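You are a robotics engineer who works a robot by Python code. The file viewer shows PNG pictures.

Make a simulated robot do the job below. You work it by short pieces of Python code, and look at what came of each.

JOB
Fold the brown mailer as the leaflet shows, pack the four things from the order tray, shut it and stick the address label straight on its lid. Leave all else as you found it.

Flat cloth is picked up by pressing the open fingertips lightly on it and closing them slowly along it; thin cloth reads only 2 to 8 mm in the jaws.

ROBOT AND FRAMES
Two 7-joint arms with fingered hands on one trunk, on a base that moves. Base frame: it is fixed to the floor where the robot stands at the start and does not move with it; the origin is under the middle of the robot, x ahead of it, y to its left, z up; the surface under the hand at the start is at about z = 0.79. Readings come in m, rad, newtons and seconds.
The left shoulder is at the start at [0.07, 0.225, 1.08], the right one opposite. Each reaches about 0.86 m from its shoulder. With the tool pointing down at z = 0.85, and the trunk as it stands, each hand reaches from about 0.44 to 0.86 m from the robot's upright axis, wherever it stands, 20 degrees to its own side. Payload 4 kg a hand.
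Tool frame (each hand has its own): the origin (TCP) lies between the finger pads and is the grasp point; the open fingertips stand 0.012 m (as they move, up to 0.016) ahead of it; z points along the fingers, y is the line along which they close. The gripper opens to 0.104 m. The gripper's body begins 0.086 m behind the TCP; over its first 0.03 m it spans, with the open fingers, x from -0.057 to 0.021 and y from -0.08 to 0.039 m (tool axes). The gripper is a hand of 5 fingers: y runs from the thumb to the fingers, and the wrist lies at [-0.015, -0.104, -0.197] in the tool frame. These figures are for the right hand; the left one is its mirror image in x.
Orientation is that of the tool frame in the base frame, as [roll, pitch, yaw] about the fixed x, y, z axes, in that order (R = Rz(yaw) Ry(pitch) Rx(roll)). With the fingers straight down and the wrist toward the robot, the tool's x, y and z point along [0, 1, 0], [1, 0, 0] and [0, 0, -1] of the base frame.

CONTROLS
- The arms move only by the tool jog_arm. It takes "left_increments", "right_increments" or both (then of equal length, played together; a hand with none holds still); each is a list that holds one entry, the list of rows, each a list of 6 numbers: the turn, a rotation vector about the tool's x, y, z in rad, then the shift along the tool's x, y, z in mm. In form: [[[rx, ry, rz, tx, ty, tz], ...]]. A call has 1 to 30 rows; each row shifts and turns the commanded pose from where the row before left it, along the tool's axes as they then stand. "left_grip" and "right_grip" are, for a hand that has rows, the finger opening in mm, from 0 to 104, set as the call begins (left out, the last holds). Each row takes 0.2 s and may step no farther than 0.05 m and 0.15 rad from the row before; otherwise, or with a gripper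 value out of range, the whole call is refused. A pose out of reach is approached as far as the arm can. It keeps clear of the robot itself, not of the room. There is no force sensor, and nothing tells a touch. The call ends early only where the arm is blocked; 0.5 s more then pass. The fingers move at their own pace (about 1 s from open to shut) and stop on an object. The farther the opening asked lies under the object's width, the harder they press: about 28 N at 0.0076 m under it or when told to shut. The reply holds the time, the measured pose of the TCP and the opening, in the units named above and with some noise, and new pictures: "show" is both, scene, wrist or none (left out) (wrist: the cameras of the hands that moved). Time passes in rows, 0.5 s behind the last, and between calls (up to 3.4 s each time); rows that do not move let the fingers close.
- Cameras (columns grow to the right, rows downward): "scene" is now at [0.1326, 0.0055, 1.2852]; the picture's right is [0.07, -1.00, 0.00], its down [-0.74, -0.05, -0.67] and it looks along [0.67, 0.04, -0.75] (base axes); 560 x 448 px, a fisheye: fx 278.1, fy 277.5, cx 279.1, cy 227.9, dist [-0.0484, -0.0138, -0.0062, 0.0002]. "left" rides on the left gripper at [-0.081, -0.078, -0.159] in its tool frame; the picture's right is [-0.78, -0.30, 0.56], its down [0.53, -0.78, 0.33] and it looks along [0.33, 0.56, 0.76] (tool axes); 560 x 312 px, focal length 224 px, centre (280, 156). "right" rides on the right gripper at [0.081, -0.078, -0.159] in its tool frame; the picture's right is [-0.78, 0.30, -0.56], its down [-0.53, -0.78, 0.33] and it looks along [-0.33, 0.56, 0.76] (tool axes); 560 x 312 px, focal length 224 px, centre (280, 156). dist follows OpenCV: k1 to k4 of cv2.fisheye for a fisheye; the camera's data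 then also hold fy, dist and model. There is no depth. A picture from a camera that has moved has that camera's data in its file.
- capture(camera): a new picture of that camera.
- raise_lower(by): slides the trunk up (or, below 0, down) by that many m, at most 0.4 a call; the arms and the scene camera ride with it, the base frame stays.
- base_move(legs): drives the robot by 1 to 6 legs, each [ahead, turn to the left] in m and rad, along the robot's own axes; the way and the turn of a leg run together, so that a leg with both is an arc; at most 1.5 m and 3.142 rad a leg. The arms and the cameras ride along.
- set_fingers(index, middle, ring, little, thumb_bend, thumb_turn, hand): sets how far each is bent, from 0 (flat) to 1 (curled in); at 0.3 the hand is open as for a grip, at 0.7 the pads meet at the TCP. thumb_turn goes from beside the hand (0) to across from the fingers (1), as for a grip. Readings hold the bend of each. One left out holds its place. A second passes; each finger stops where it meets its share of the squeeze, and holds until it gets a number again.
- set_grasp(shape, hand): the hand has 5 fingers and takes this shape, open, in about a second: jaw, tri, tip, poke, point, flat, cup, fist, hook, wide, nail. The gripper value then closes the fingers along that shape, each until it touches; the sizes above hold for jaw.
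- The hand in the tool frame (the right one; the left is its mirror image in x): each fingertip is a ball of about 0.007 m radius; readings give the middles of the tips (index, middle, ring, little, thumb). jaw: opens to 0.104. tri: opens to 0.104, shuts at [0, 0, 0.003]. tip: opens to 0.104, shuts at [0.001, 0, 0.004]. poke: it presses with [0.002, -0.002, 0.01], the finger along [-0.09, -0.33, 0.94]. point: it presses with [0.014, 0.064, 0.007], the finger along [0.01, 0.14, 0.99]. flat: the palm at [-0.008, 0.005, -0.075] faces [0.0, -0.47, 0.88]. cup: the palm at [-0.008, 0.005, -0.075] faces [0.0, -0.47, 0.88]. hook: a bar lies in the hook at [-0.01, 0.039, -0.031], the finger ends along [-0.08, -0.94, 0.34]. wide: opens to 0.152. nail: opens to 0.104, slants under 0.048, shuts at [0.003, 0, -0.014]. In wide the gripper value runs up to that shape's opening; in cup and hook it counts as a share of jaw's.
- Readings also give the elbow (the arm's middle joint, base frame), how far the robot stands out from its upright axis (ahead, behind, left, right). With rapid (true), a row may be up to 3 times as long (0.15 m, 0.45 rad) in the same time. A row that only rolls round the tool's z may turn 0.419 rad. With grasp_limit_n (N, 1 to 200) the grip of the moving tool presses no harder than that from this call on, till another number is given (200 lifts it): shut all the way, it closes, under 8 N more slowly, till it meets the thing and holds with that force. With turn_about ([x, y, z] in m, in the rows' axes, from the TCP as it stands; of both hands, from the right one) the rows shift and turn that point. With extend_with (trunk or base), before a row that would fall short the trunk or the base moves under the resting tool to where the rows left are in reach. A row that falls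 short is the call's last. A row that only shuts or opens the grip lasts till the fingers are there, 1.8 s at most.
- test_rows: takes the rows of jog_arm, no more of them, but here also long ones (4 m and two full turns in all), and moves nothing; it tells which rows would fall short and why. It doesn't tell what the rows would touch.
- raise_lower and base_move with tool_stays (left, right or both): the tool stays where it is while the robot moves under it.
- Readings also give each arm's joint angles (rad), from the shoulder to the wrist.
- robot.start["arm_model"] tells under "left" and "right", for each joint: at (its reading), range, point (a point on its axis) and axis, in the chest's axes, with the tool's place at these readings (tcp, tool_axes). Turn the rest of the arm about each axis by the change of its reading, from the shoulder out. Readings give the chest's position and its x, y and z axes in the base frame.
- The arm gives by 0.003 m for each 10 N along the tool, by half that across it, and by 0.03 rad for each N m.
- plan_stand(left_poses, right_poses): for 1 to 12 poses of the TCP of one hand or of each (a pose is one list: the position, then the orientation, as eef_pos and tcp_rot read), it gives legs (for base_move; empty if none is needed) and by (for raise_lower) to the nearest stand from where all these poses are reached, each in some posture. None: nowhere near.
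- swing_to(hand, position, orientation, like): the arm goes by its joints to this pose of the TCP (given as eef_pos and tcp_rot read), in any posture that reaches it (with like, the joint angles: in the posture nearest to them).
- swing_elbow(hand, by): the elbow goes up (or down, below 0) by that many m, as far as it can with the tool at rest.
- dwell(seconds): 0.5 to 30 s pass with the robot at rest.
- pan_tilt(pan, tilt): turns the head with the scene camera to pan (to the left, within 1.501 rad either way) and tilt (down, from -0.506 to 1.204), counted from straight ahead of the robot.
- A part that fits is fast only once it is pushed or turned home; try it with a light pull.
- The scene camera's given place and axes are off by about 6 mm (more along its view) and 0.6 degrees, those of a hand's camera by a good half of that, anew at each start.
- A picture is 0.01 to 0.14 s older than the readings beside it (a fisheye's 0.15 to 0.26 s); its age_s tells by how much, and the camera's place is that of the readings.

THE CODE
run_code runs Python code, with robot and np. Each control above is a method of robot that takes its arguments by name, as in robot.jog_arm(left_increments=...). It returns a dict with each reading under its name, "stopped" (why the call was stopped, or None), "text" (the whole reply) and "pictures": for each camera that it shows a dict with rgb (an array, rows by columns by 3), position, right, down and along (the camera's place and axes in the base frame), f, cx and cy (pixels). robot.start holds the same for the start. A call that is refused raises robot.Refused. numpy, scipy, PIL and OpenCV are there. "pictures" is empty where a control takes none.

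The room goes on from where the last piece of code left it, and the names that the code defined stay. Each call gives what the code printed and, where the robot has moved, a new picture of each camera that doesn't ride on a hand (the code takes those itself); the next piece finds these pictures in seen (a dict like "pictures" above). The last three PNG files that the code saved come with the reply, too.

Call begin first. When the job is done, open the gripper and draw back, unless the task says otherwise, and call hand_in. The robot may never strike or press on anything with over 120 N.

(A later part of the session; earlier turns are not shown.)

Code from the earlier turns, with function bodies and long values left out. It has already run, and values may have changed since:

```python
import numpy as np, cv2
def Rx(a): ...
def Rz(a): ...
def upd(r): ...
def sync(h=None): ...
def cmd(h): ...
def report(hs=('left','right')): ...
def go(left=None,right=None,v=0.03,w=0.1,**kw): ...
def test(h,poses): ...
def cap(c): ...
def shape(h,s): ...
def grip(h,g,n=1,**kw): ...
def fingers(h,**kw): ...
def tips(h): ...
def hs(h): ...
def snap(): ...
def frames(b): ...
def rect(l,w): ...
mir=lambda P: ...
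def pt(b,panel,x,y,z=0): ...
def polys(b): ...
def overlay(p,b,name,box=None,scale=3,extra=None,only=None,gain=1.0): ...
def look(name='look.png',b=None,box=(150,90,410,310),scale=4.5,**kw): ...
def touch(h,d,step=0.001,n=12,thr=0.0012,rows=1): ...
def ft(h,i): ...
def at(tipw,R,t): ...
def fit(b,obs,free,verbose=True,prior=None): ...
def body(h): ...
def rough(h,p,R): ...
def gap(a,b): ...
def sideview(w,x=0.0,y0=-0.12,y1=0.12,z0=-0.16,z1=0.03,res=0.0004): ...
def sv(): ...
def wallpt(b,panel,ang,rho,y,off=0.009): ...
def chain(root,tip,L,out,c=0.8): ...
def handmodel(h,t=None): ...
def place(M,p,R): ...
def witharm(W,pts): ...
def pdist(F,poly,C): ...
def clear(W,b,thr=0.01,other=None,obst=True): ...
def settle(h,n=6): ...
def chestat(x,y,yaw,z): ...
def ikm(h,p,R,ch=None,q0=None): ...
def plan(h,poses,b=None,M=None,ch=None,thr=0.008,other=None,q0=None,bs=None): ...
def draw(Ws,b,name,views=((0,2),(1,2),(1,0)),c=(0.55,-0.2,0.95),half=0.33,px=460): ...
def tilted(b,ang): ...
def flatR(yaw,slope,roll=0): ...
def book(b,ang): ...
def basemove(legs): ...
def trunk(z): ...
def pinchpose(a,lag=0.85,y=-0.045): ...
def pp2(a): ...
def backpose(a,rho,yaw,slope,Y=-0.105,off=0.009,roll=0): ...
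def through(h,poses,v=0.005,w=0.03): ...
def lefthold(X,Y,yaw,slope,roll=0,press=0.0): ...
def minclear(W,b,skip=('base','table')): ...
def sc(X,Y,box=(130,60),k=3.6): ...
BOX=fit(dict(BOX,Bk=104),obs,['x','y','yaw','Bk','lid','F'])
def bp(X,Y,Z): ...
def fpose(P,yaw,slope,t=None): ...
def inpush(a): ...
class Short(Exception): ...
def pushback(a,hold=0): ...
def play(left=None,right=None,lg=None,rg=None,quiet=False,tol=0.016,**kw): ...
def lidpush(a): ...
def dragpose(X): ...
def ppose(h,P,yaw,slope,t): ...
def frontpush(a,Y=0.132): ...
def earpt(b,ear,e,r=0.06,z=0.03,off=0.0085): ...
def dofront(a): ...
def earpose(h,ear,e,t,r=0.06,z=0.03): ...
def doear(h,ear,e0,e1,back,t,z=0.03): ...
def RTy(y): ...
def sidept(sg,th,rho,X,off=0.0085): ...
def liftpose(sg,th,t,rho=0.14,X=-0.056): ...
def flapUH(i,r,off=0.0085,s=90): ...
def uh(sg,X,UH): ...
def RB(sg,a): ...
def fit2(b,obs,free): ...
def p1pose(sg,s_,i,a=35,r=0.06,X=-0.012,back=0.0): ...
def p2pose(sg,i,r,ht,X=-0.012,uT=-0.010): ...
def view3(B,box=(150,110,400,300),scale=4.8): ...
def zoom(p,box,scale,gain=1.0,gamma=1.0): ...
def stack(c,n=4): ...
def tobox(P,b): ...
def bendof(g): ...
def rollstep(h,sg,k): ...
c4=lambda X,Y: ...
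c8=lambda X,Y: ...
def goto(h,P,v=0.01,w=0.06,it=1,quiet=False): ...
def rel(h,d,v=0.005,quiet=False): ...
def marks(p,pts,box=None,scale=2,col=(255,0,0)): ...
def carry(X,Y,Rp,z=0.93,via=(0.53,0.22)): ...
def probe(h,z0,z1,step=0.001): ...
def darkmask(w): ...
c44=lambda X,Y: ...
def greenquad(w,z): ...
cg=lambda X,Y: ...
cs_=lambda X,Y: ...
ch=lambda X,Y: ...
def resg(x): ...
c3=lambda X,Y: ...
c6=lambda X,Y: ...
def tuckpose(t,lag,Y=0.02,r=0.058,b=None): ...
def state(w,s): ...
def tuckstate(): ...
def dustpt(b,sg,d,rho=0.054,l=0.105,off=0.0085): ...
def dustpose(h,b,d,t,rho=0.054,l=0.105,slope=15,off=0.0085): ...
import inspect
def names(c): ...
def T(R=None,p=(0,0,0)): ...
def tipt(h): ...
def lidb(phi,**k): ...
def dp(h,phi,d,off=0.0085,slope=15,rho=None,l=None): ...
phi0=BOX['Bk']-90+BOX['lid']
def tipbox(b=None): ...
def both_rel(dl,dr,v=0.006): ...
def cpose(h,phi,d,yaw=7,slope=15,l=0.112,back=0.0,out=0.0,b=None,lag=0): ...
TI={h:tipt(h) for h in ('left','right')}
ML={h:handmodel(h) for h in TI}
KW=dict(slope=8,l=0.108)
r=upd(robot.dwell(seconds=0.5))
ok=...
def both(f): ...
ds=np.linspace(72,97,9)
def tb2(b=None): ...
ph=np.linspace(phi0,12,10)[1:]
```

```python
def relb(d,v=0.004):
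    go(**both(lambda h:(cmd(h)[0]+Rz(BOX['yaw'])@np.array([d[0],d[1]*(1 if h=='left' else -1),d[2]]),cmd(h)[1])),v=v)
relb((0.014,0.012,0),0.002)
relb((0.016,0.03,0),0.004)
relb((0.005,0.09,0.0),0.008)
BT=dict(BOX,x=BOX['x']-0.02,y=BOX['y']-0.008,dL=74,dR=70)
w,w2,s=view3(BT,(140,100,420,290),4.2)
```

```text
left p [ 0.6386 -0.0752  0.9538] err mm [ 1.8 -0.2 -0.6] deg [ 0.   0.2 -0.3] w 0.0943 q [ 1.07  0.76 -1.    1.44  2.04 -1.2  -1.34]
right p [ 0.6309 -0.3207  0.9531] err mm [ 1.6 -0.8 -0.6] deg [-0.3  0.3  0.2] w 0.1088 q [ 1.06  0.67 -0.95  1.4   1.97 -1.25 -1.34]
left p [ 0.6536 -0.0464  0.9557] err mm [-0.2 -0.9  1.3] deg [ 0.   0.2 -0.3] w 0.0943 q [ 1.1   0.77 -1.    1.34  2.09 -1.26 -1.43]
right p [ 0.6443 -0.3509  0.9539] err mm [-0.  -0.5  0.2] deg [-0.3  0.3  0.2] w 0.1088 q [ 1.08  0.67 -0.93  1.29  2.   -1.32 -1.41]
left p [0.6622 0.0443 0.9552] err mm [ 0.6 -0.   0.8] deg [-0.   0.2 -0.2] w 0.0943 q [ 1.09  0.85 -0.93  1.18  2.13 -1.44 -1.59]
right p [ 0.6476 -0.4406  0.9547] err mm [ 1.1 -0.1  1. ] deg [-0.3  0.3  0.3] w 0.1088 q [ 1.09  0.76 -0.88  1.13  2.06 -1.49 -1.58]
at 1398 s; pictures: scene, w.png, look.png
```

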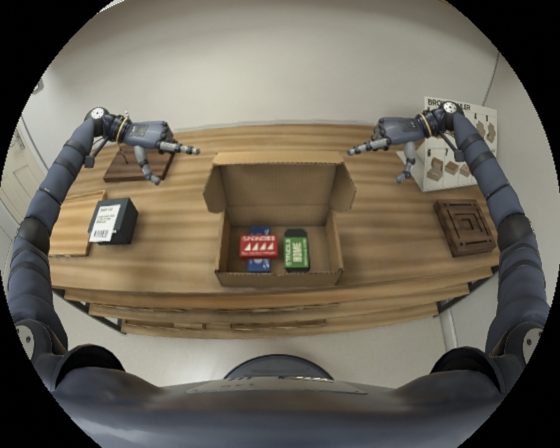

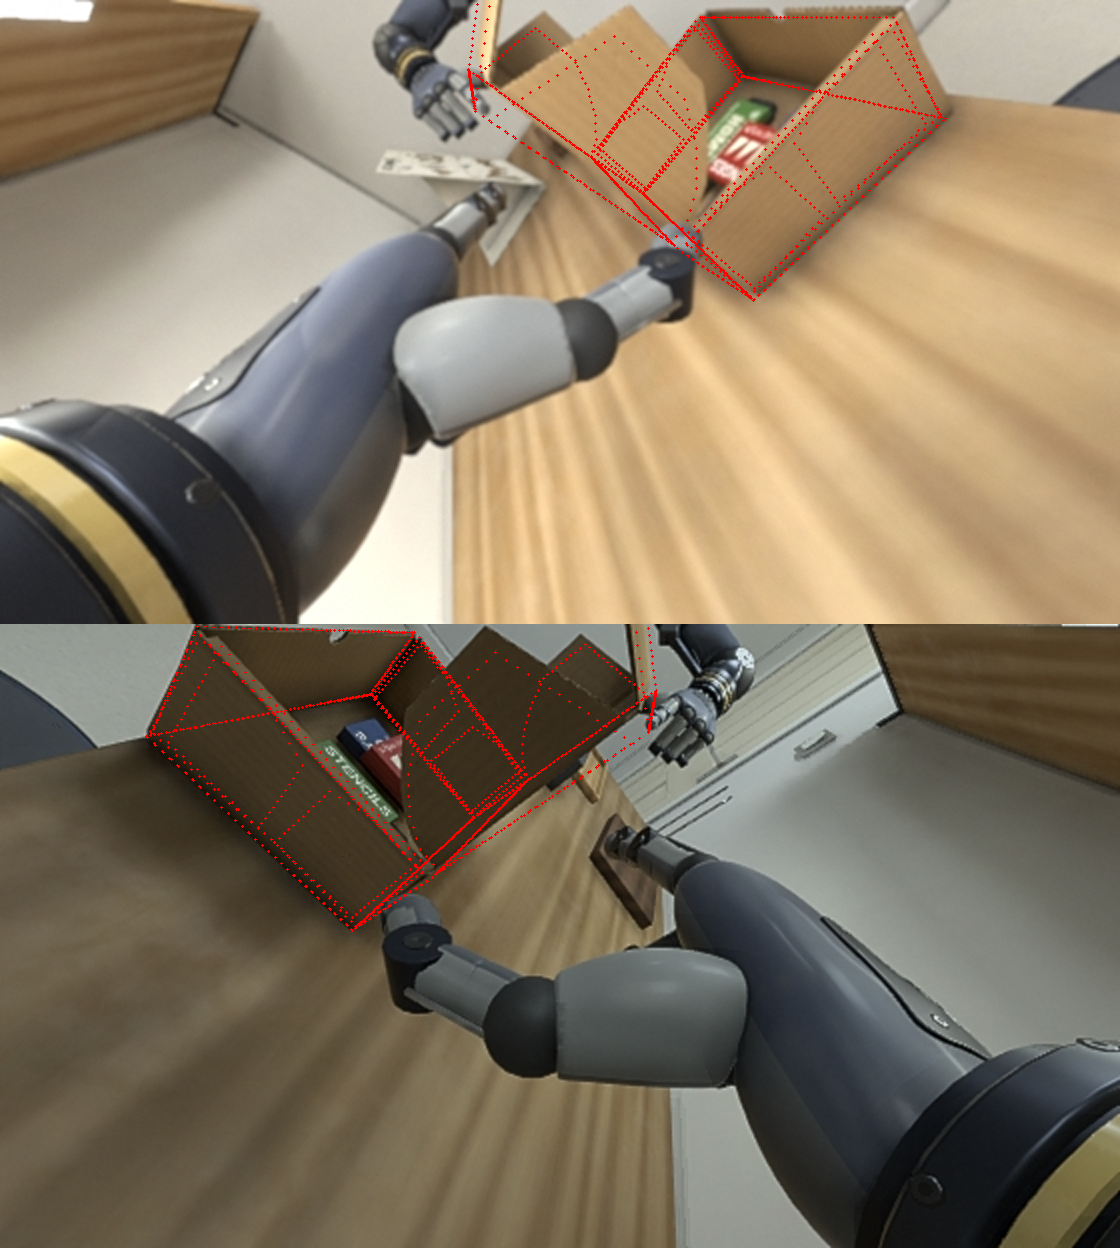

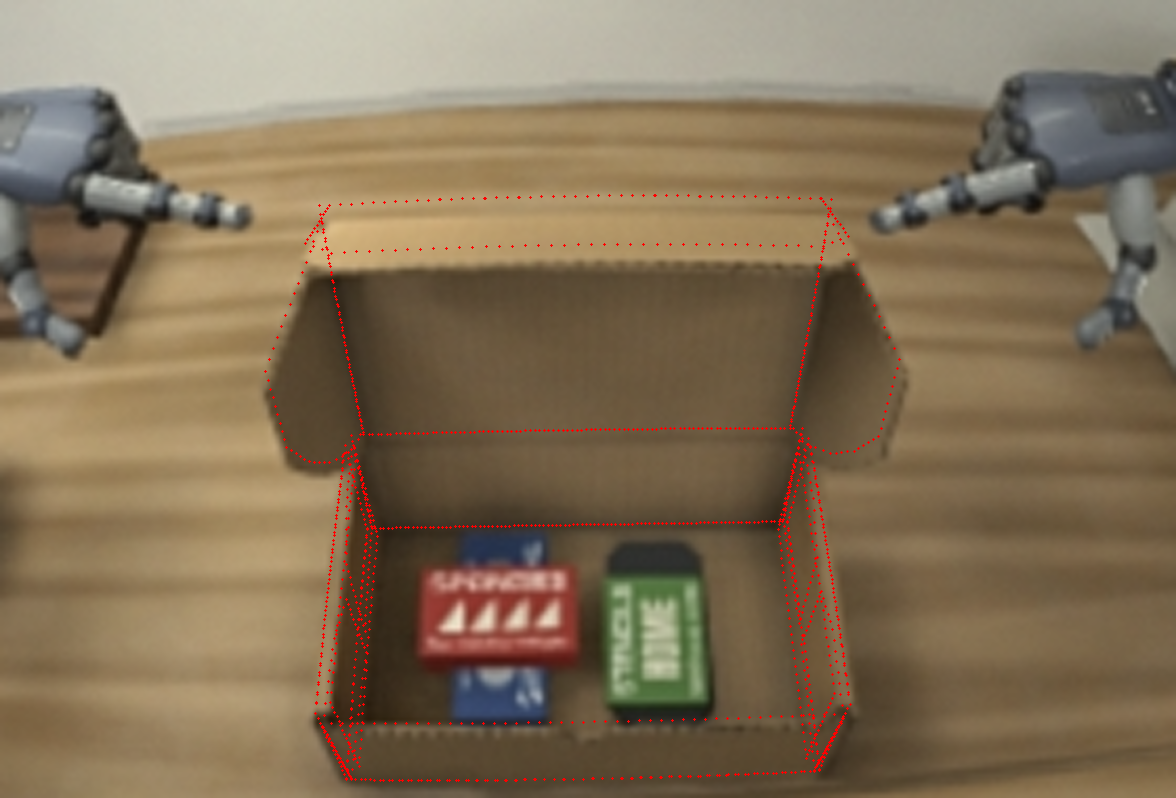

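```python
for h in ('left','right'):
    shape(h,'jaw'); shape(h,'point')
upd(robot.dwell(seconds=1))
for h in ('left','right'):
    fingers(h,index=0.03); settle(h)
tp=tipt('right')[0]; tpl=tipt('left')[0]; print(tp,tpl)
TP={'left':tpl,'right':tp}; MPS={h:handmodel(h) for h in TP}
BOX.update(x=0.499,y=-0.202,dL=75,dR=70,Bk=89,lid=1.5)
def fpush(h,X,Y=0.085,Z=0.035,yaw=-40,slope=40,b=None):
    b=b or BOX; sg=1 if h=='left' else -1
    return ppose(h,pt(b,'base',X,sg*Y,Z),yaw,slope,TP[h])
PS={}
for h in TP:
    sg=1 if h=='left' else -1
    PS[h]=[ppose(h,pt(BOX,'base',0.0,sg*0.21,0.2),0,20,TP[h]),fpush(h,-0.11,0.17,0.13,-25,35),fpush(h,-0.11),fpush(h,-0.092),fpush(h,-0.052)]
    print(test(h,PS[h]))
    plan(h,PS[h],bs=[BOX]*4+[dict(BOX,x=BOX['x']+0.04)],M=MPS[h],thr=0.012)
w,w2,s=view3(BOX,(140,100,420,290),4.2)
```

```text
[ 0.0111  0.0943 -0.0208] [-0.011   0.0933 -0.0213]
left hand would fall short: row 3, 4 (row 3: joint 4 at its end (1 is at the shoulder); short by 0.131 m and 0.279 rad; another posture of the arm reaches the last pose; with extend_with the robot looks for a place from which the rows are in reach)
left fingertips at the last pose, as now bent (base frame): [[0.45, -0.114, 0.828], [0.41, -0.031, 0.884], [0.421, -0.019, 0.89], [0.432, -0.013, 0.894], [0.408, -0.071, 0.847]]
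0 [0.519 0.097 0.957] ik 0.0 [ 0.94  1.3  -0.94  1.78  2.14 -1.3  -1.21] []
1 [0.367 0.063 0.912] ik 0.01 [ 2.23  1.71 -2.45  2.48 -1.61  1.01  2.78] []
2 [ 0.341 -0.032  0.825] ik 0.024 [ 0.24  1.   -0.83  2.48  0.73 -1.31  0.31] []
3 [ 0.359 -0.032  0.825] ik 0.012 [ 0.26  0.99 -0.8   2.48  0.74 -1.33  0.31] [(-0.2, 'indextip', 'F'), (0.3, 'index', 'F')]
4 [ 0.399 -0.033  0.825] ik 0.0 [ 0.33  0.95 -0.79  2.42  0.8  -1.35  0.27] [(-0.2, 'indextip', 'F'), (0.3, 'index', 'F')]
right hand would fall short: row 3, 4 (row 3: joint 4 at its end (1 is at the shoulder); short by 0.099 m and 0.209 rad; another posture of the arm reaches the last pose; with extend_with the robot looks for a place from which the rows are in reach)
right fingertips at the last pose, as now bent (base frame): [[0.445, -0.286, 0.828], [0.4, -0.368, 0.884], [0.41, -0.379, 0.89], [0.419, -0.387, 0.894], [0.399, -0.327, 0.847]]
0 [ 0.501 -0.503  0.958] ik 0.0 [ 0.91  1.23 -0.86  1.7   2.11 -1.39 -1.23] []
1 [ 0.35  -0.459  0.912] ik 0.0 [ 0.67  1.68 -0.96  2.47  1.61 -0.83 -0.42] []
2 [ 0.33  -0.363  0.826] ik 0.019 [ 0.25  1.06 -0.82  2.48  0.79 -1.25  0.26] []
3 [ 0.348 -0.363  0.826] ik 0.006 [ 0.27  1.05 -0.8   2.48  0.79 -1.28  0.26] [(-0.2, 'indextip', 'F'), (0.9, 'index', 'F')]
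4 [ 0.388 -0.365  0.826] ik 0.0 [ 0.36  0.99 -0.79  2.39  0.86 -1.31  0.21] [(-0.2, 'indextip', 'F'), (0.8, 'index', 'F')]
at 1409 s; pictures: scene, w.png, look.png
```

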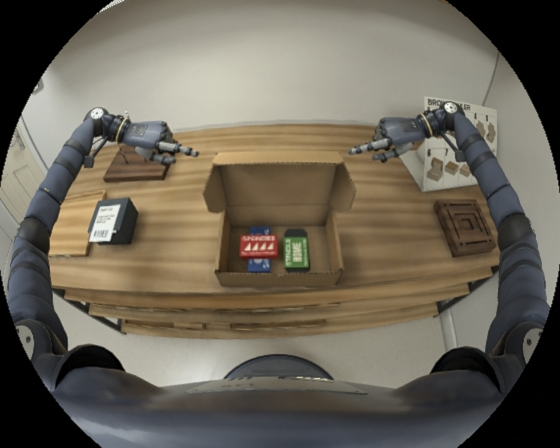

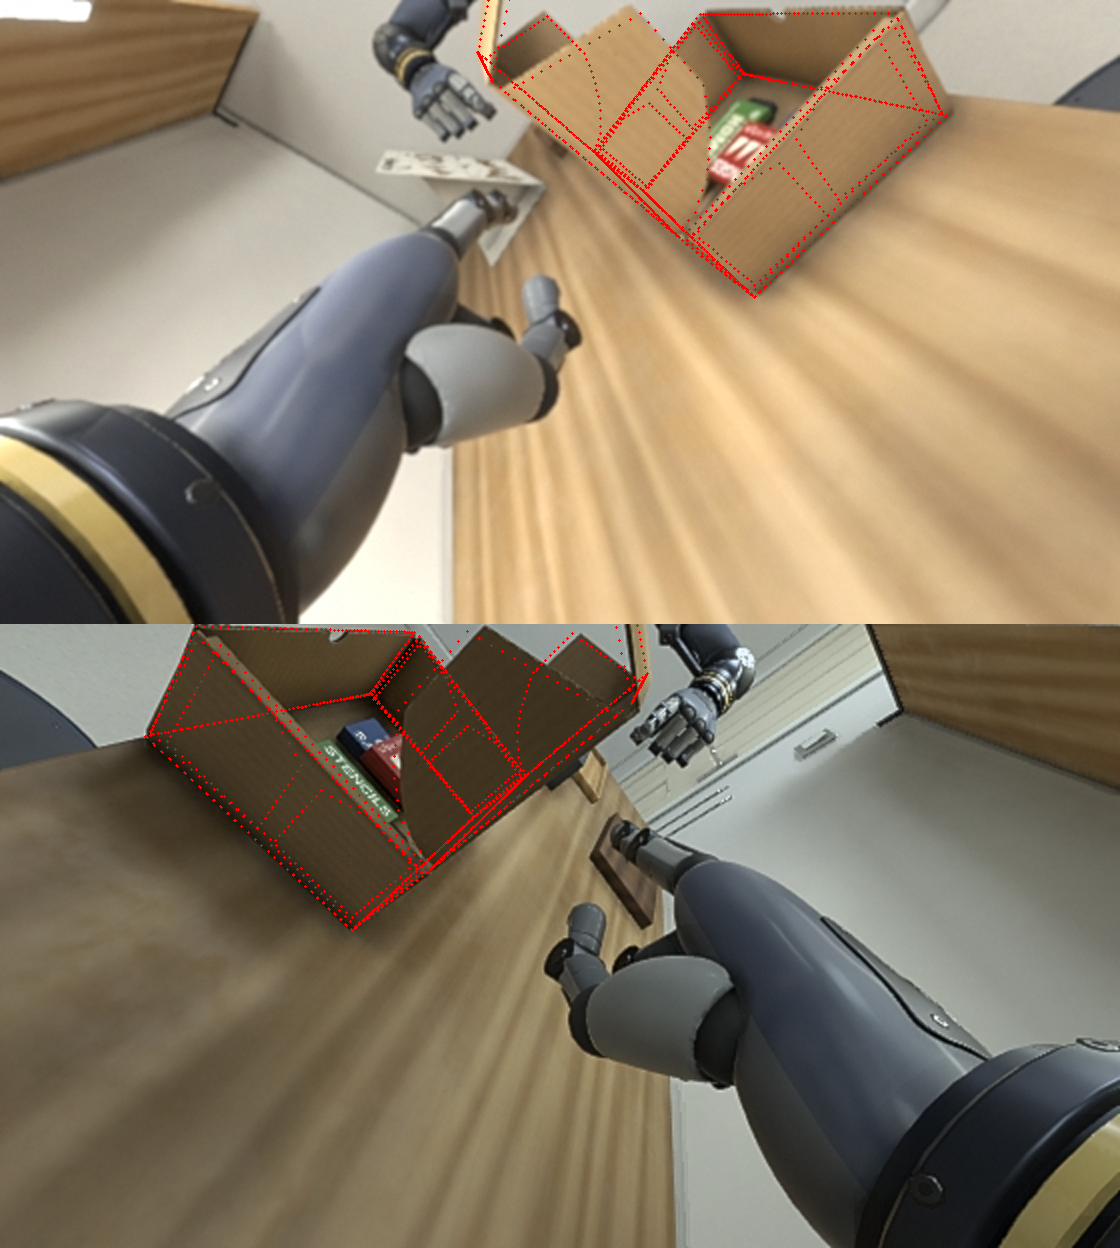

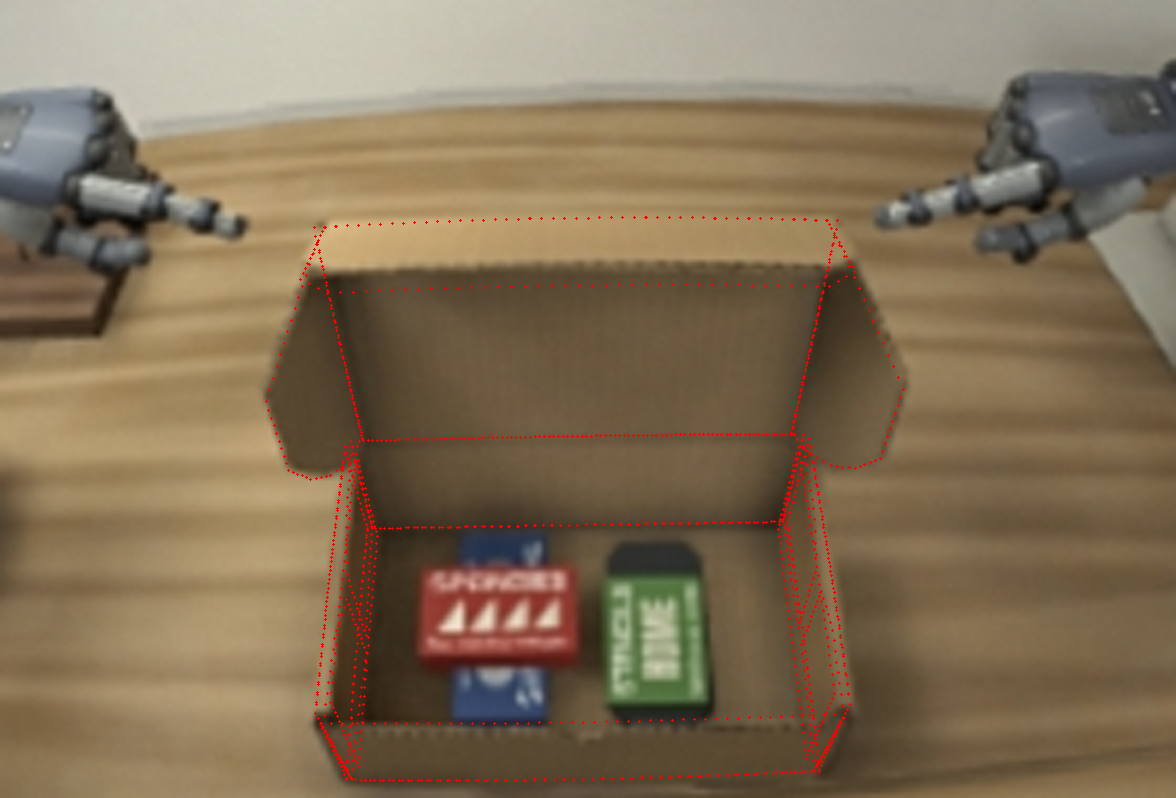

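```python
BOX.update(lid=0.7,tuck=65)
basemove([[-0.06,0.0]])
r=upd(robot.raise_lower(by=0.05)); sync()
for h in TP:
    sg=1 if h=='left' else -1
    PS[h]=[ppose(h,pt(BOX,'base',0.0,sg*0.21,0.2),0,20,TP[h]),fpush(h,-0.105,0.17,0.13,-15,35),fpush(h,-0.107,0.09,0.035,-28),fpush(h,-0.092,0.09,0.035,-28),fpush(h,-0.055,0.09,0.035,-28)]
    print(test(h,PS[h]))
    plan(h,PS[h],bs=[BOX]*4+[dict(BOX,x=BOX['x']+0.037)],M=MPS[h],thr=0.012)
w,w2,s=view3(BOX,(140,100,420,290),4.2)
```

```text
base None [0.0039, -0.1753, -0.053] [0.0065, -0.1765, 1.1774]
every row is in reach
left fingertips at the last pose, as now bent (base frame): [[0.446, -0.11, 0.828], [0.424, -0.02, 0.883], [0.438, -0.012, 0.89], [0.449, -0.008, 0.894], [0.414, -0.06, 0.846]]
0 [0.519 0.097 0.957] ik 0.0 [ 0.97  1.1  -1.    1.5   2.06 -1.33 -1.32] []
1 [0.388 0.066 0.912] ik 0.0 [ 0.82  1.38 -1.14  2.18  1.59 -0.95 -0.62] []
2 [ 0.363 -0.018  0.825] ik 0.0 [ 0.7   1.08 -1.28  2.22  0.92 -0.98  0.08] []
3 [ 0.377 -0.018  0.825] ik 0.0 [ 0.72  1.05 -1.28  2.17  0.96 -0.99  0.05] [(-0.2, 'index', 'F'), (-0.2, 'indextip', 'F'), (9.9, 'index', 'eFL')]
4 [ 0.414 -0.02   0.825] ik 0.0 [ 0.78  1.   -1.26  2.05  1.05 -1.   -0.04] [(-0.2, 'index', 'F'), (-0.2, 'indextip', 'F'), (10.6, 'index', 'eFL')]
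every row is in reach
right fingertips at the last pose, as now bent (base frame): [[0.441, -0.291, 0.827], [0.414, -0.38, 0.884], [0.426, -0.389, 0.89], [0.437, -0.394, 0.894], [0.404, -0.34, 0.847]]
0 [ 0.501 -0.503  0.958] ik 0.0 [ 0.95  1.03 -0.92  1.43  2.02 -1.42 -1.35] []
1 [ 0.372 -0.464  0.912] ik 0.0 [ 0.76  1.35 -1.04  2.13  1.62 -1.01 -0.7 ] []
2 [ 0.351 -0.378  0.826] ik 0.0 [ 0.65  1.07 -1.2   2.19  0.98 -1.   -0.03] []
3 [ 0.366 -0.378  0.826] ik 0.0 [ 0.67  1.04 -1.2   2.14  1.01 -1.01 -0.06] [(-0.2, 'indextip', 'F'), (0.2, 'index', 'F'), (9.7, 'index', 'eFR')]
4 [ 0.403 -0.38   0.826] ik 0.0 [ 0.73  0.98 -1.18  2.02  1.09 -1.03 -0.14] [(-0.2, 'indextip', 'F'), (0.2, 'index', 'F'), (9.1, 'index', 'eFR')]
at 1412 s; pictures: scene, w.png, look.png
```

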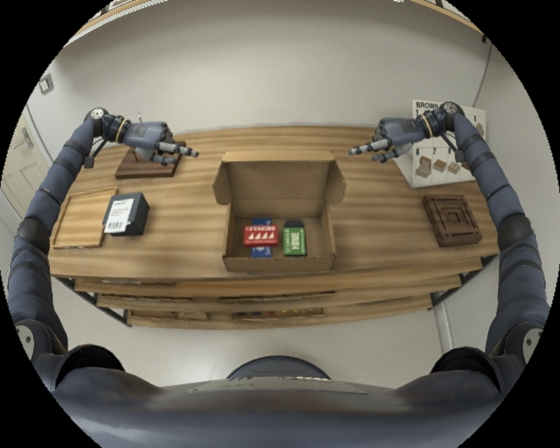

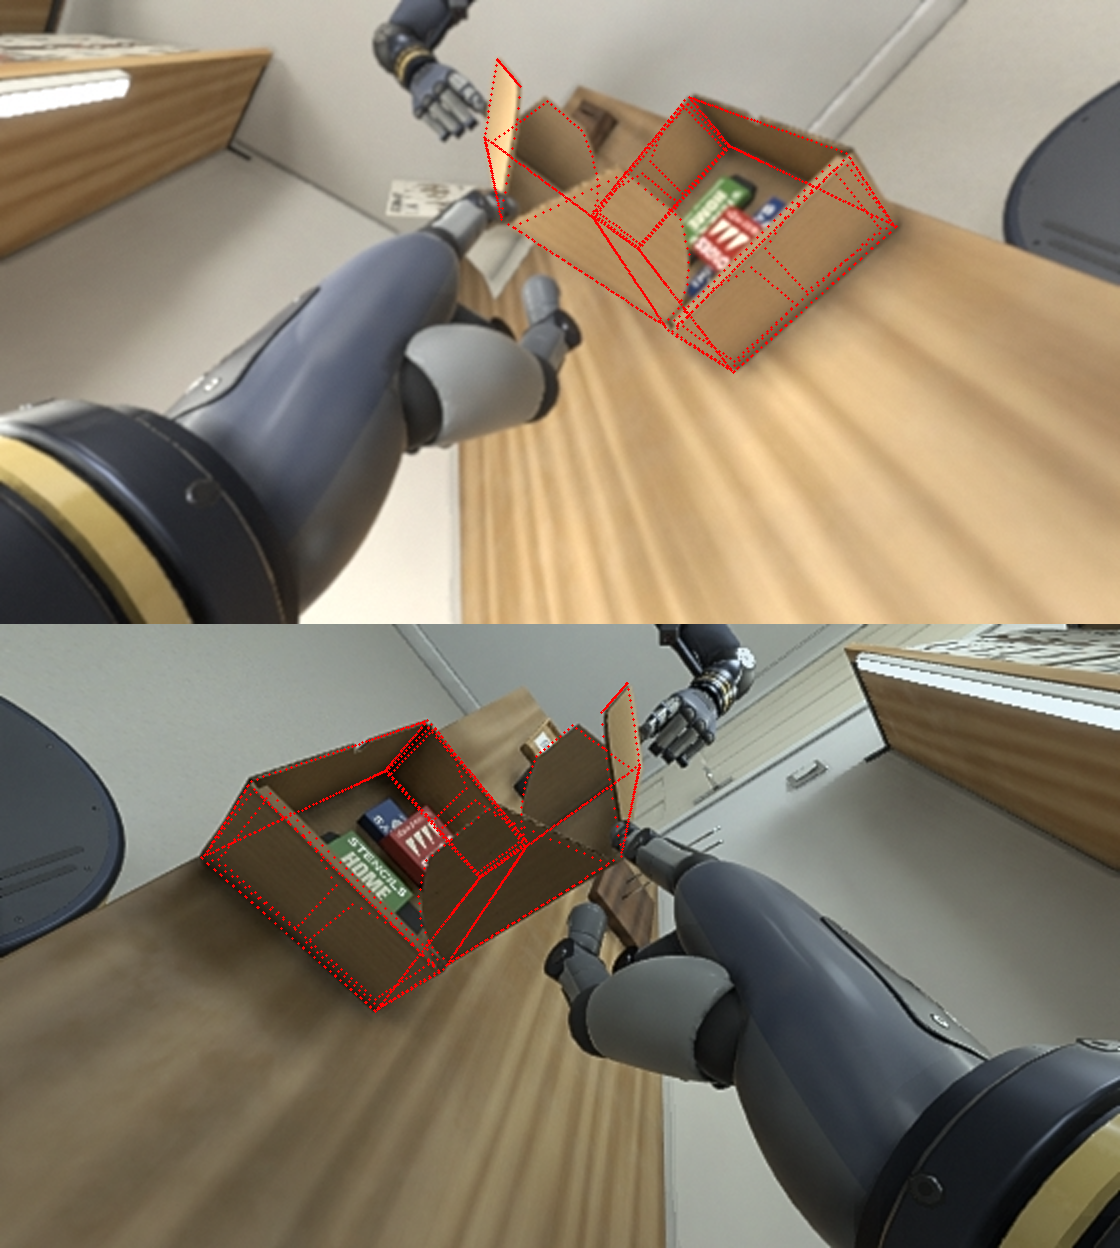

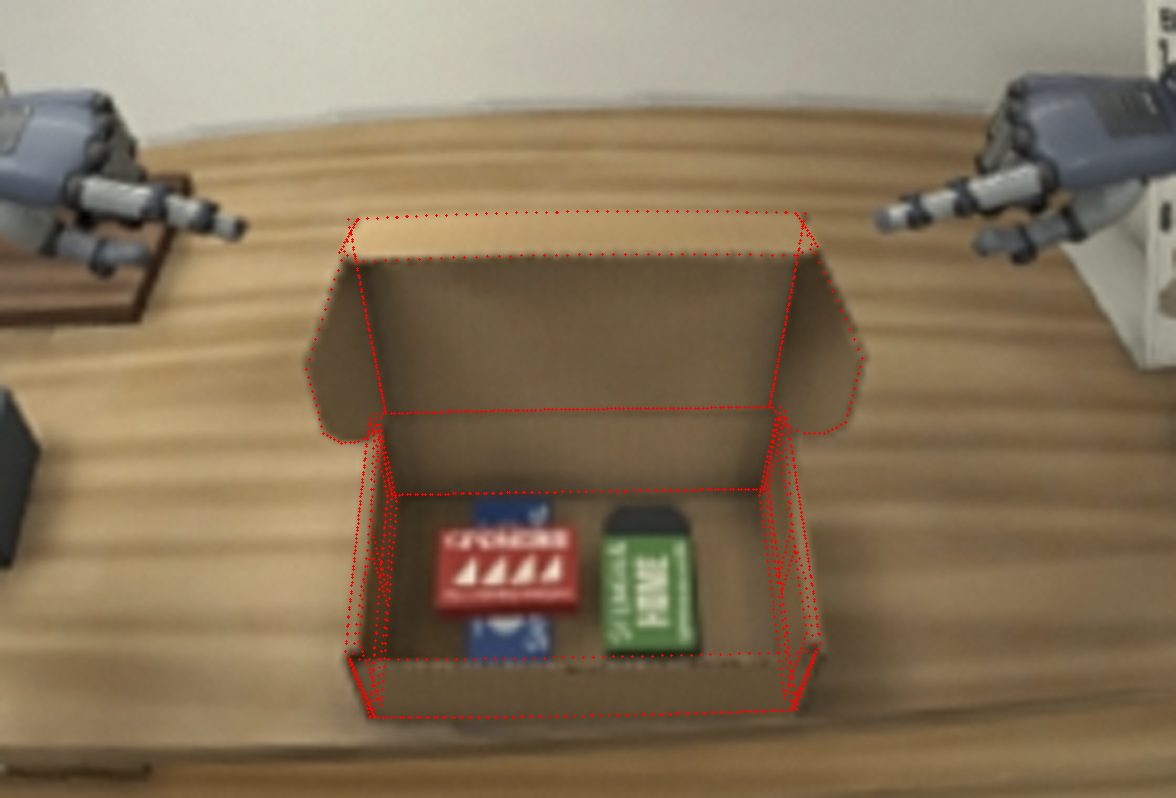

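```python
go(**both(lambda h:PS[h][0]),v=0.015,w=0.06)
go(**both(lambda h:PS[h][1]),v=0.015,w=0.06)
go(**both(lambda h:fpush(h,-0.11,0.12,0.09,-22,38)),v=0.01,w=0.06)
go(**both(lambda h:fpush(h,-0.107,0.09,0.03,-28)),v=0.008,w=0.06)
go(**both(lambda h:fpush(h,-0.060,0.09,0.03,-28)),v=0.003,w=0.06)
tb2()
go(**both(lambda h:fpush(h,-0.085,0.09,0.035,-28)),v=0.005,w=0.06)
go(**both(lambda h:fpush(h,-0.095,0.17,0.13,-15,35)),v=0.01,w=0.06)
BOX['x']=0.531
w,w2,s=view3(BOX,(140,100,420,290),4.2)
```

```text
left p [0.5178 0.0978 0.9595] err mm [-1.6  0.9  2.1] deg [-0.  -0.2 -0.1] w 0.0474 q [ 0.95  1.1  -0.97  1.51  2.05 -1.34 -1.32]
right p [ 0.4997 -0.5038  0.9588] err mm [-1.  -1.1  1. ] deg [ 0.1 -0.2  0.2] w 0.0491 q [ 0.94  1.02 -0.9   1.42  2.01 -1.43 -1.35]
left p [0.3881 0.0667 0.9127] err mm [-0.3  0.3  1. ] deg [-0.  -0.2 -0.1] w 0.0474 q [ 0.77  1.38 -1.08  2.18  1.58 -0.96 -0.62]
right p [ 0.3712 -0.4634  0.9127] err mm [-0.4  0.5  0.4] deg [-0.1 -0.2  0. ] w 0.0491 q [ 0.74  1.35 -1.02  2.12  1.62 -1.01 -0.7 ]
left p [0.3709 0.014  0.8768] err mm [ 0.8 -0.9  0.1] deg [-0.1 -0.  -0.3] w 0.0474 q [ 0.77  1.23 -1.2   2.26  1.21 -0.97 -0.19]
right p [ 0.3556 -0.411   0.8794] err mm [-0.9  0.2  2. ] deg [-0.1  0.  -0.2] w 0.0491 q [ 0.69  1.21 -1.09  2.23  1.26 -1.01 -0.28]
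left p [ 0.3621 -0.0184  0.8198] err mm [-0.4 -0.4 -0.3] deg [-0.2 -0.1 -0.3] w 0.0474 q [ 0.66  1.07 -1.25  2.2   0.92 -0.98  0.06]
right p [ 0.3498 -0.3766  0.8197] err mm [-1.1  1.3 -1.1] deg [ 0.2 -0.3  0.1] w 0.0491 q [ 0.62  1.06 -1.18  2.18  0.97 -1.   -0.05]
left p [ 0.4098 -0.0197  0.8203] err mm [ 0.3 -0.3  0.2] deg [-0.3 -0.1 -0.4] w 0.0485 q [ 0.73  1.   -1.23  2.06  1.03 -0.99 -0.05]
right p [ 0.3987 -0.378   0.8213] err mm [0.9 1.4 0.5] deg [ 0.3 -0.2  0.3] w 0.0523 q [ 0.69  0.98 -1.16  2.03  1.07 -1.02 -0.15]
left index [-0.0601  0.0883  0.0307] thumb [-0.0937  0.1404  0.0482] thumb tool [-0.017   0.0305 -0.0261] index tool [-0.0114  0.0945 -0.0214]
right index [-0.058  -0.0853  0.0343] thumb [-0.0945 -0.1401  0.0503] thumb tool [ 0.0179  0.0297 -0.0271] index tool [ 0.0112  0.0971 -0.0247]
left p [ 0.3849 -0.0184  0.8251] err mm [0.4 0.3 0. ] deg [-0.2 -0.1 -0.3] w 0.0478 q [ 0.7   1.04 -1.23  2.14  0.98 -1.    0.01]
right p [ 0.3715 -0.3798  0.8282] err mm [-1.4 -1.2  2.4] deg [ 0.1 -0.2  0.3] w 0.0487 q [ 0.66  1.04 -1.16  2.12  1.03 -1.02 -0.1 ]
left p [0.3981 0.0661 0.9131] err mm [-0.3  0.   1.4] deg [-0.1  0.2 -0.3] w 0.0478 q [ 0.8   1.35 -1.1   2.14  1.6  -0.98 -0.64]
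right p [ 0.3817 -0.4657  0.9138] err mm [ 0.2 -1.5  1.5] deg [ 0.1 -0.3 -0. ] w 0.0484 q [ 0.75  1.32 -1.01  2.09  1.62 -1.03 -0.71]
at 1429 s; pictures: scene, w.png, look.png
```

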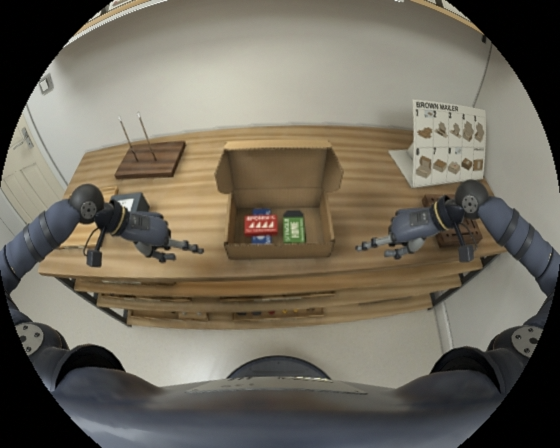

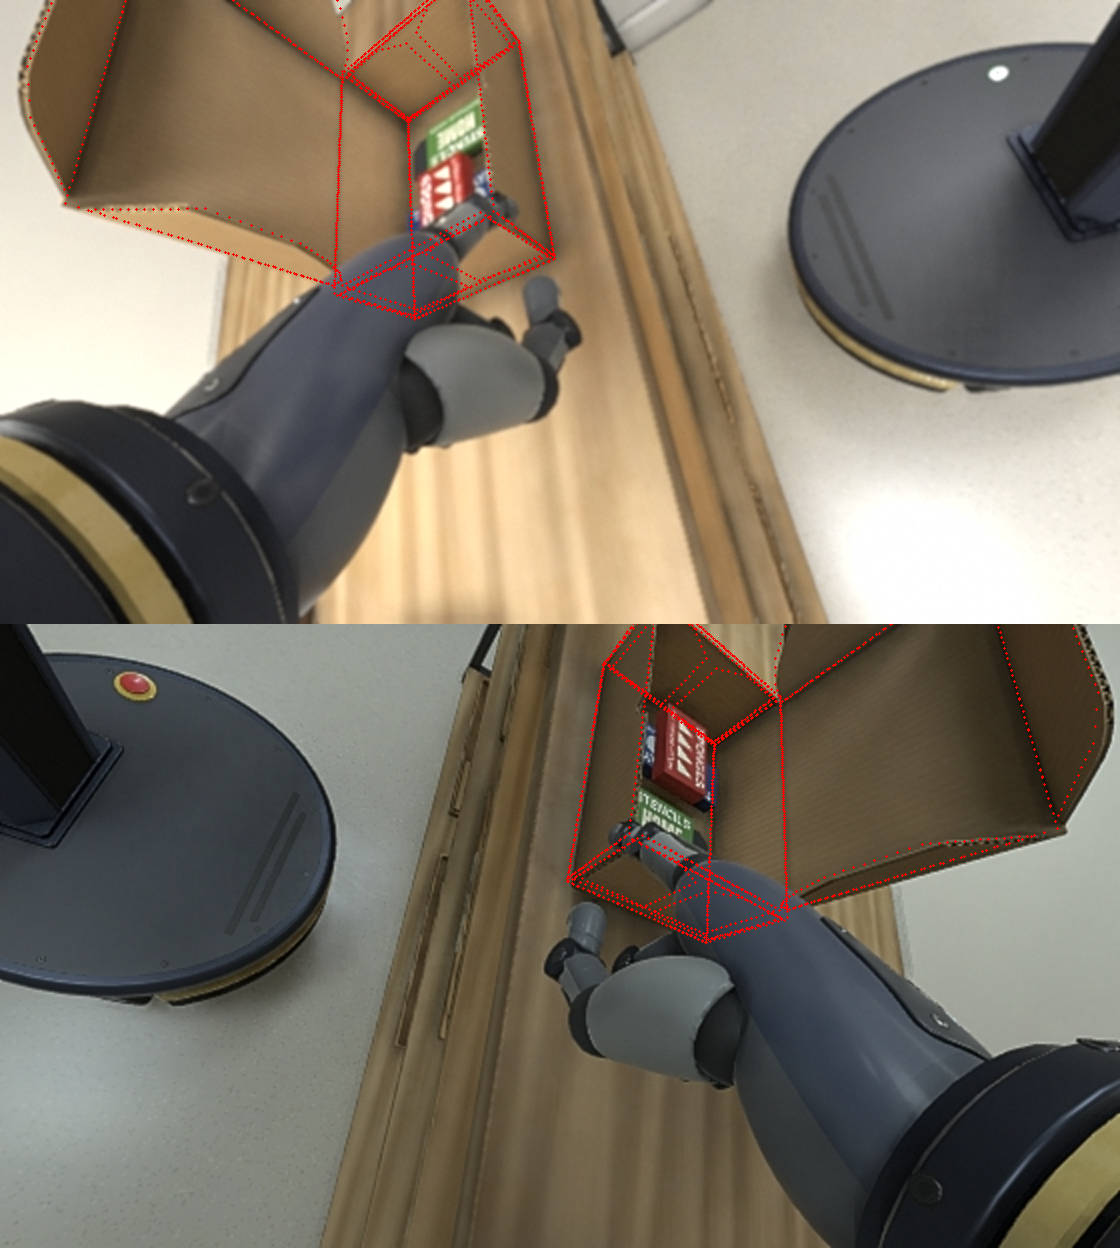

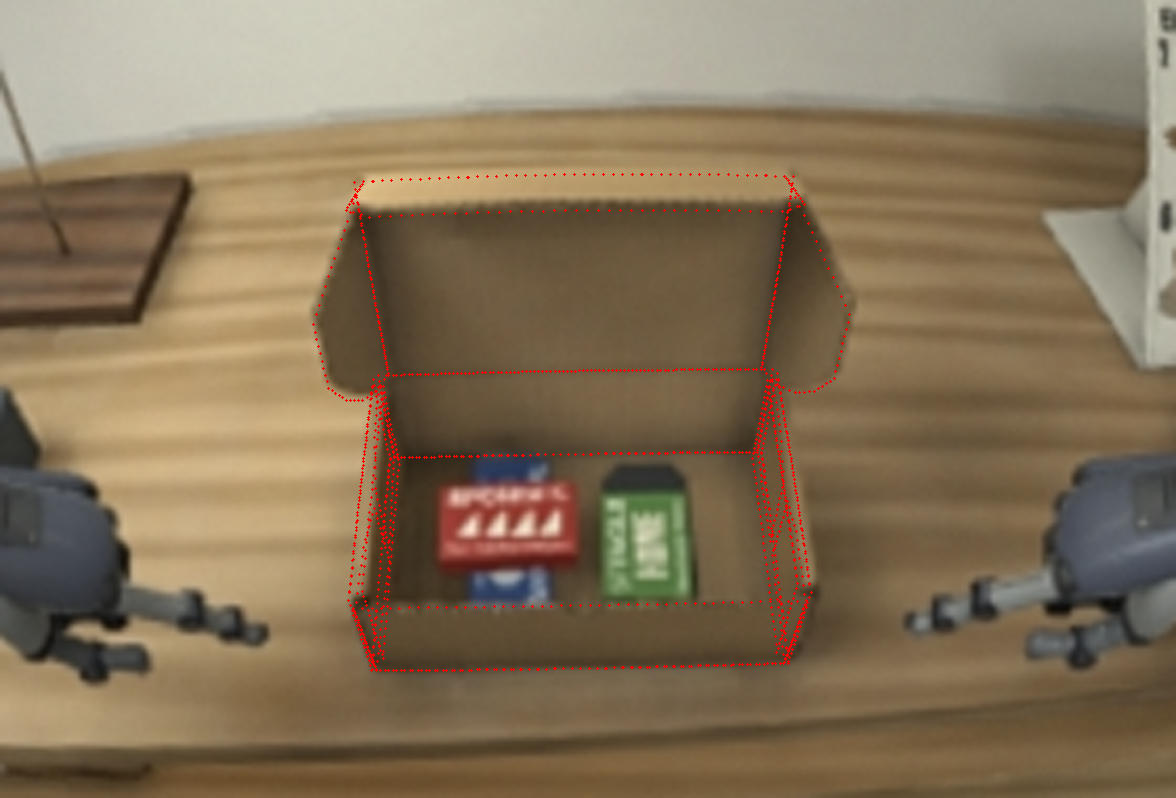

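```python
BOX.update(y=-0.203,tuck=64,dR=69)
shape('right','jaw'); shape('right','tri'); grip('right',40,n=5)
print(np.round(tipt('right'),4))
MT=handmodel('right')
def fpinch(phi,d,alpha=45,lag=18,rho=0.058,l=0.108,back=0.0,b=None):
    b=dict(b or BOX); b['lid']=phi-(b['Bk']-90); b['dR']=d
    o=pt(b,'dR',0,0,0); er=pt(b,'dR',1,0,0)-o; el=pt(b,'dR',0,1,0)-o; n=-(pt(b,'dR',0,0,1)-o)
    a=np.radians(alpha); z=-(np.cos(a)*er+np.sin(a)*el); y=n; x=np.cross(y,z)
    R=np.column_stack([x,y,z])@Rx(lag)
    P=o+rho*er+l*el-z*back
    return at(P,R,np.array([0,0,0.003]))
phi0=BOX['Bk']-90+BOX['lid']
print(fpinch(phi0,69)); 
P_,R_=fpinch(phi0,69); print('wrist',tobox(P_+R_@np.array([-0.015,-0.104,-0.197]),BOX),'tcp',tobox(P_,BOX), tobox(dustpt(BOX,-1,69,0.058,0.108,0),BOX))
seq=[(phi0,69,0.07),(phi0,69,0.03),(phi0,69,0),(phi0,93,0),(12,93,0),(24,93,0),(36,91,0)]
ps=[fpinch(p_,d,back=bk) for p_,d,bk in seq]
print(test('right',ps))
plan('right',ps,bs=[lidb(p_,dL=d,dR=d) for p_,d,_ in seq],M=MT,thr=0.012)
```

```text
[[ 0.0094  0.0269  0.0043]
 [-0.0087  0.0275  0.0036]
 [-0.0245 -0.0073 -0.0551]
 [-0.0362 -0.0086 -0.0626]
 [ 0.0015 -0.0275  0.0037]]
(array([ 0.5549, -0.3442,  0.9858]), array([[ 0.6715,  0.518 ,  0.5299],
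       [ 0.2324, -0.8263,  0.5131],
       [ 0.7036, -0.2214, -0.6752]]))
wrist [-0.1393 -0.1643  0.3398] tcp [ 0.0283 -0.1404  0.1943] [ 0.0299 -0.1388  0.1923]
every row is in reach
right fingertips at the last pose, as now bent (base frame): [[0.509, -0.346, 0.937], [0.506, -0.345, 0.919], [0.439, -0.328, 0.914], [0.43, -0.329, 0.904], [0.492, -0.293, 0.931]]
0 [ 0.508 -0.36   1.036] ik 0.0 [ 0.73  0.79 -0.81  2.36  0.41 -1.7   2.35] []
1 [ 0.535 -0.351  1.007] ik 0.0 [ 0.72  0.74 -0.86  2.25  0.33 -1.61  2.33] []
2 [ 0.555 -0.344  0.986] ik 0.0 [ 0.71  0.7  -0.9   2.15  0.29 -1.55  2.33] []
3 [ 0.551 -0.319  0.986] ik 0.0 [ 0.94  0.49 -1.2   2.05  0.21 -1.98  2.82] []
4 [ 0.529 -0.319  0.971] ik 0.0 [ 0.86  0.54 -1.35  2.14 -0.08 -1.93  2.97] []
5 [ 0.511 -0.318  0.952] ik 0.0 [ 0.6   0.53 -1.32  2.12 -0.52 -1.82  2.97] []
6 [ 0.498 -0.32   0.929] ik 0.0 [ 0.2   0.47 -1.07  2.01 -1.   -1.48  2.97] []
at 1434 s; pictures: scene
```

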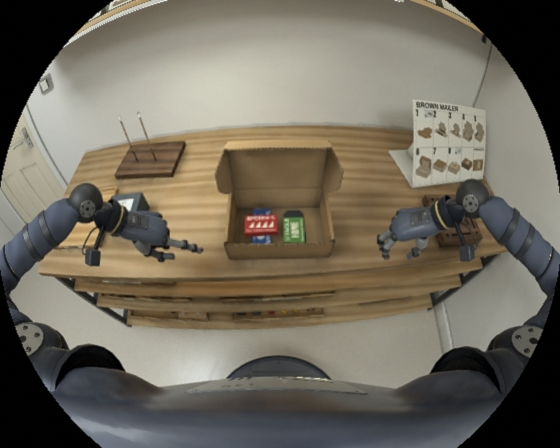

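```python
print(np.round(robot.start['arm_model']['right']['range'],2))
def fpinch2(phi,d,alpha=25,lag=0,rho=0.058,l=0.105,back=0.0,b=None):
    b=dict(b or BOX); b['lid']=phi-(b['Bk']-90); b['dR']=d
    o=pt(b,'dR',0,0,0); er=pt(b,'dR',1,0,0)-o; el=pt(b,'dR',0,1,0)-o; n=-(pt(b,'dR',0,0,1)-o)
    a=np.radians(alpha); z=-(np.cos(a)*er+np.sin(a)*el); y=-n; x=np.cross(y,z)
    R=np.column_stack([x,y,z])@Rx(lag)
    P=o+rho*er+l*el-z*back
    return at(P,R,np.array([0,0,0.003]))
for a0,a1 in [(20,20),(25,40),(30,30)]:
    print('alpha',a0,a1)
    seq=[(phi0,69,0.07),(phi0,69,0.03),(phi0,69,0),(phi0,94,0),(12,94,0),(24,94,0),(36,92,0)]
    ps=[fpinch2(p_,d,alpha=np.interp(p_,[12,36],[a0,a1]),back=bk) for p_,d,bk in seq]
    print(test('right',ps)[:200])
    plan('right',ps,bs=[lidb(p_,dL=d,dR=d) for p_,d,_ in seq],M=MT,thr=0.02)
    P_,R_=ps[-1]; print('cam',P_+R_@np.array([0.085,-0.085,-0.168]),'wrist',P_+R_@np.array([-0.015,-0.104,-0.197]))
```

```text
[[-1.15  2.97]
 [-0.4   2.57]
 [-2.57  2.57]
 [ 0.03  2.51]
 [-2.86  2.86]
 [-2.01  2.01]
 [-3.    3.  ]]
alpha 20 20
every row is in reach
right fingertips at the last pose, as now bent (base frame): [[0.506, -0.292, 0.919], [0.502, -0.292, 0.937], [0.439, -0.322, 0.935], [0.429, -0.323, 0.944], [0.5, -0.347, 0.927]
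0 [ 0.492 -0.365  1.006] ik 0.0 [ 0.48  1.24 -0.82  2.13  2.13 -0.33 -2.37] []
1 [ 0.527 -0.353  0.992] ik 0.0 [ 0.59  1.12 -0.89  2.01  2.04 -0.37 -2.31] []
2 [ 0.554 -0.344  0.982] ik 0.0 [ 0.64  1.03 -0.92  1.91  2.   -0.4  -2.31] [(15.9, 'ring', 'dR'), (18.4, 'indextip', 'dR'), (18.5, 'thumbtip', 'dR'), (19.0, 'middletip', 'dR')]
3 [ 0.551 -0.317  0.982] ik 0.0 [ 0.25  0.64 -0.55  2.15  0.45 -0.67 -1.08] [(15.9, 'ring', 'dR'), (18.4, 'indextip', 'dR'), (18.5, 'thumbtip', 'dR'), (19.0, 'middletip', 'dR')]
4 [ 0.53  -0.317  0.967] ik 0.0 [ 0.04  0.6  -0.51  2.14  0.21 -0.36 -1.14] [(15.9, 'ring', 'dR'), (18.4, 'indextip', 'dR'), (18.5, 'thumbtip', 'dR'), (19.0, 'middletip', 'dR')]
5 [ 0.512 -0.316  0.948] ik 0.0 [-0.12  0.52 -0.47  2.04  0.04 -0.02 -1.23] [(15.9, 'ring', 'dR'), (18.4, 'indextip', 'dR'), (18.5, 'thumbtip', 'dR'), (19.0, 'middletip', 'dR')]
6 [ 0.499 -0.318  0.926] ik 0.0 [-0.17  0.47 -0.45  1.85 -0.06  0.35 -1.32] [(15.0, 'index', 'F'), (15.9, 'ring', 'dR'), (16.0, 'palm', 'F'), (17.1, 'thumb', 'sR'), (17.4, 'thumb', 'F'), (18.4, 'indextip', 'dR'), (18.5, 'thumbtip', 'dR')]
cam [ 0.3566 -0.3919  0.7958] wrist [ 0.3    -0.4094  0.8836]
alpha 25 40
every row is in reach
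right fingertips at the last pose, as now bent (base frame): [[0.503, -0.292, 0.919], [0.505, -0.292, 0.937], [0.445, -0.323, 0.956], [0.439, -0.324, 0.967], [0.5, -0.347, 0.927]
0 [ 0.494 -0.364  1.012] ik 0.0 [ 0.61  1.25 -0.89  2.13  1.97 -0.4  -2.1 ] []
1 [ 0.528 -0.352  0.995] ik 0.0 [ 0.67  1.12 -0.92  2.01  1.9  -0.44 -2.09] []
2 [ 0.554 -0.344  0.982] ik 0.0 [ 0.69  1.02 -0.94  1.91  1.88 -0.47 -2.11] [(16.5, 'ring', 'dR'), (18.4, 'indextip', 'dR'), (18.5, 'thumbtip', 'dR'), (19.0, 'middletip', 'dR')]
3 [ 0.551 -0.317  0.982] ik 0.0 [ 0.43  0.77 -0.73  2.15  0.44 -0.69 -0.83] [(16.5, 'ring', 'dR'), (18.4, 'indextip', 'dR'), (18.5, 'thumbtip', 'dR'), (19.0, 'middletip', 'dR')]
4 [ 0.53  -0.317  0.967] ik 0.0 [ 0.17  0.72 -0.65  2.17  0.09 -0.45 -0.83] [(16.5, 'ring', 'dR'), (18.4, 'indextip', 'dR'), (18.5, 'thumbtip', 'dR'), (19.0, 'middletip', 'dR')]
5 [ 0.512 -0.316  0.948] ik 0.0 [ 0.01  0.67 -0.58  2.14 -0.06 -0.3  -0.84] [(17.2, 'ring', 'dR'), (17.3, 'little', 'tuck'), (18.4, 'indextip', 'dR'), (18.5, 'thumbtip', 'dR'), (19.0, 'middletip', 'dR')]
6 [ 0.499 -0.318  0.927] ik 0.0 [-0.09  0.64 -0.54  2.07 -0.15 -0.11 -0.87] [(8.6, 'little', 'tuck'), (15.4, 'palm', 'tuck'), (17.1, 'ring', 'dR'), (18.4, 'indextip', 'dR'), (18.5, 'thumbtip', 'dR'), (19.0, 'middletip', 'dR')]
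cam [ 0.321  -0.3909  0.8518] wrist [ 0.2979 -0.4107  0.9532]
alpha 30 30
every row is in reach
right fingertips at the last pose, as now bent (base frame): [[0.505, -0.292, 0.919], [0.503, -0.292, 0.937], [0.441, -0.323, 0.946], [0.433, -0.324, 0.956], [0.5, -0.347, 0.927]
0 [ 0.497 -0.363  1.018] ik 0.0 [ 0.69  1.22 -0.89  2.12  1.86 -0.51 -1.9 ] []
1 [ 0.53  -0.352  0.997] ik 0.0 [ 0.72  1.1  -0.92  2.    1.81 -0.54 -1.91] []
2 [ 0.554 -0.344  0.982] ik 0.0 [ 0.74  1.01 -0.94  1.9   1.79 -0.56 -1.95] [(17.0, 'ring', 'dR'), (18.4, 'indextip', 'dR'), (18.5, 'thumbtip', 'dR'), (19.0, 'middletip', 'dR')]
3 [ 0.551 -0.317  0.982] ik 0.0 [ 0.56  0.82 -0.83  2.14  0.52 -0.72 -0.73] [(17.0, 'ring', 'dR'), (18.4, 'indextip', 'dR'), (18.5, 'thumbtip', 'dR'), (19.0, 'middletip', 'dR'), (19.9, 'little', 'tuck')]
4 [ 0.53  -0.317  0.967] ik 0.0 [ 0.29  0.8  -0.75  2.18  0.12 -0.52 -0.69] [(17.0, 'ring', 'dR'), (18.4, 'indextip', 'dR'), (18.5, 'thumbtip', 'dR'), (19.0, 'middletip', 'dR'), (19.9, 'little', 'tuck')]
5 [ 0.512 -0.316  0.948] ik 0.0 [ 0.01  0.68 -0.6   2.12 -0.24 -0.26 -0.69] [(17.0, 'ring', 'dR'), (18.4, 'indextip', 'dR'), (18.5, 'thumbtip', 'dR'), (19.0, 'middletip', 'dR'), (19.9, 'little', 'tuck')]
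6 [ 0.499 -0.318  0.926] ik 0.0 [-0.19  0.49 -0.42  1.97 -0.48  0.13 -0.78] [(17.0, 'ring', 'dR'), (18.4, 'indextip', 'dR'), (18.5, 'thumbtip', 'dR'), (19.0, 'middletip', 'dR')]
cam [ 0.3364 -0.3913  0.8223] wrist [ 0.2959 -0.4098  0.9183]
at 1434 s; pictures: scene
```

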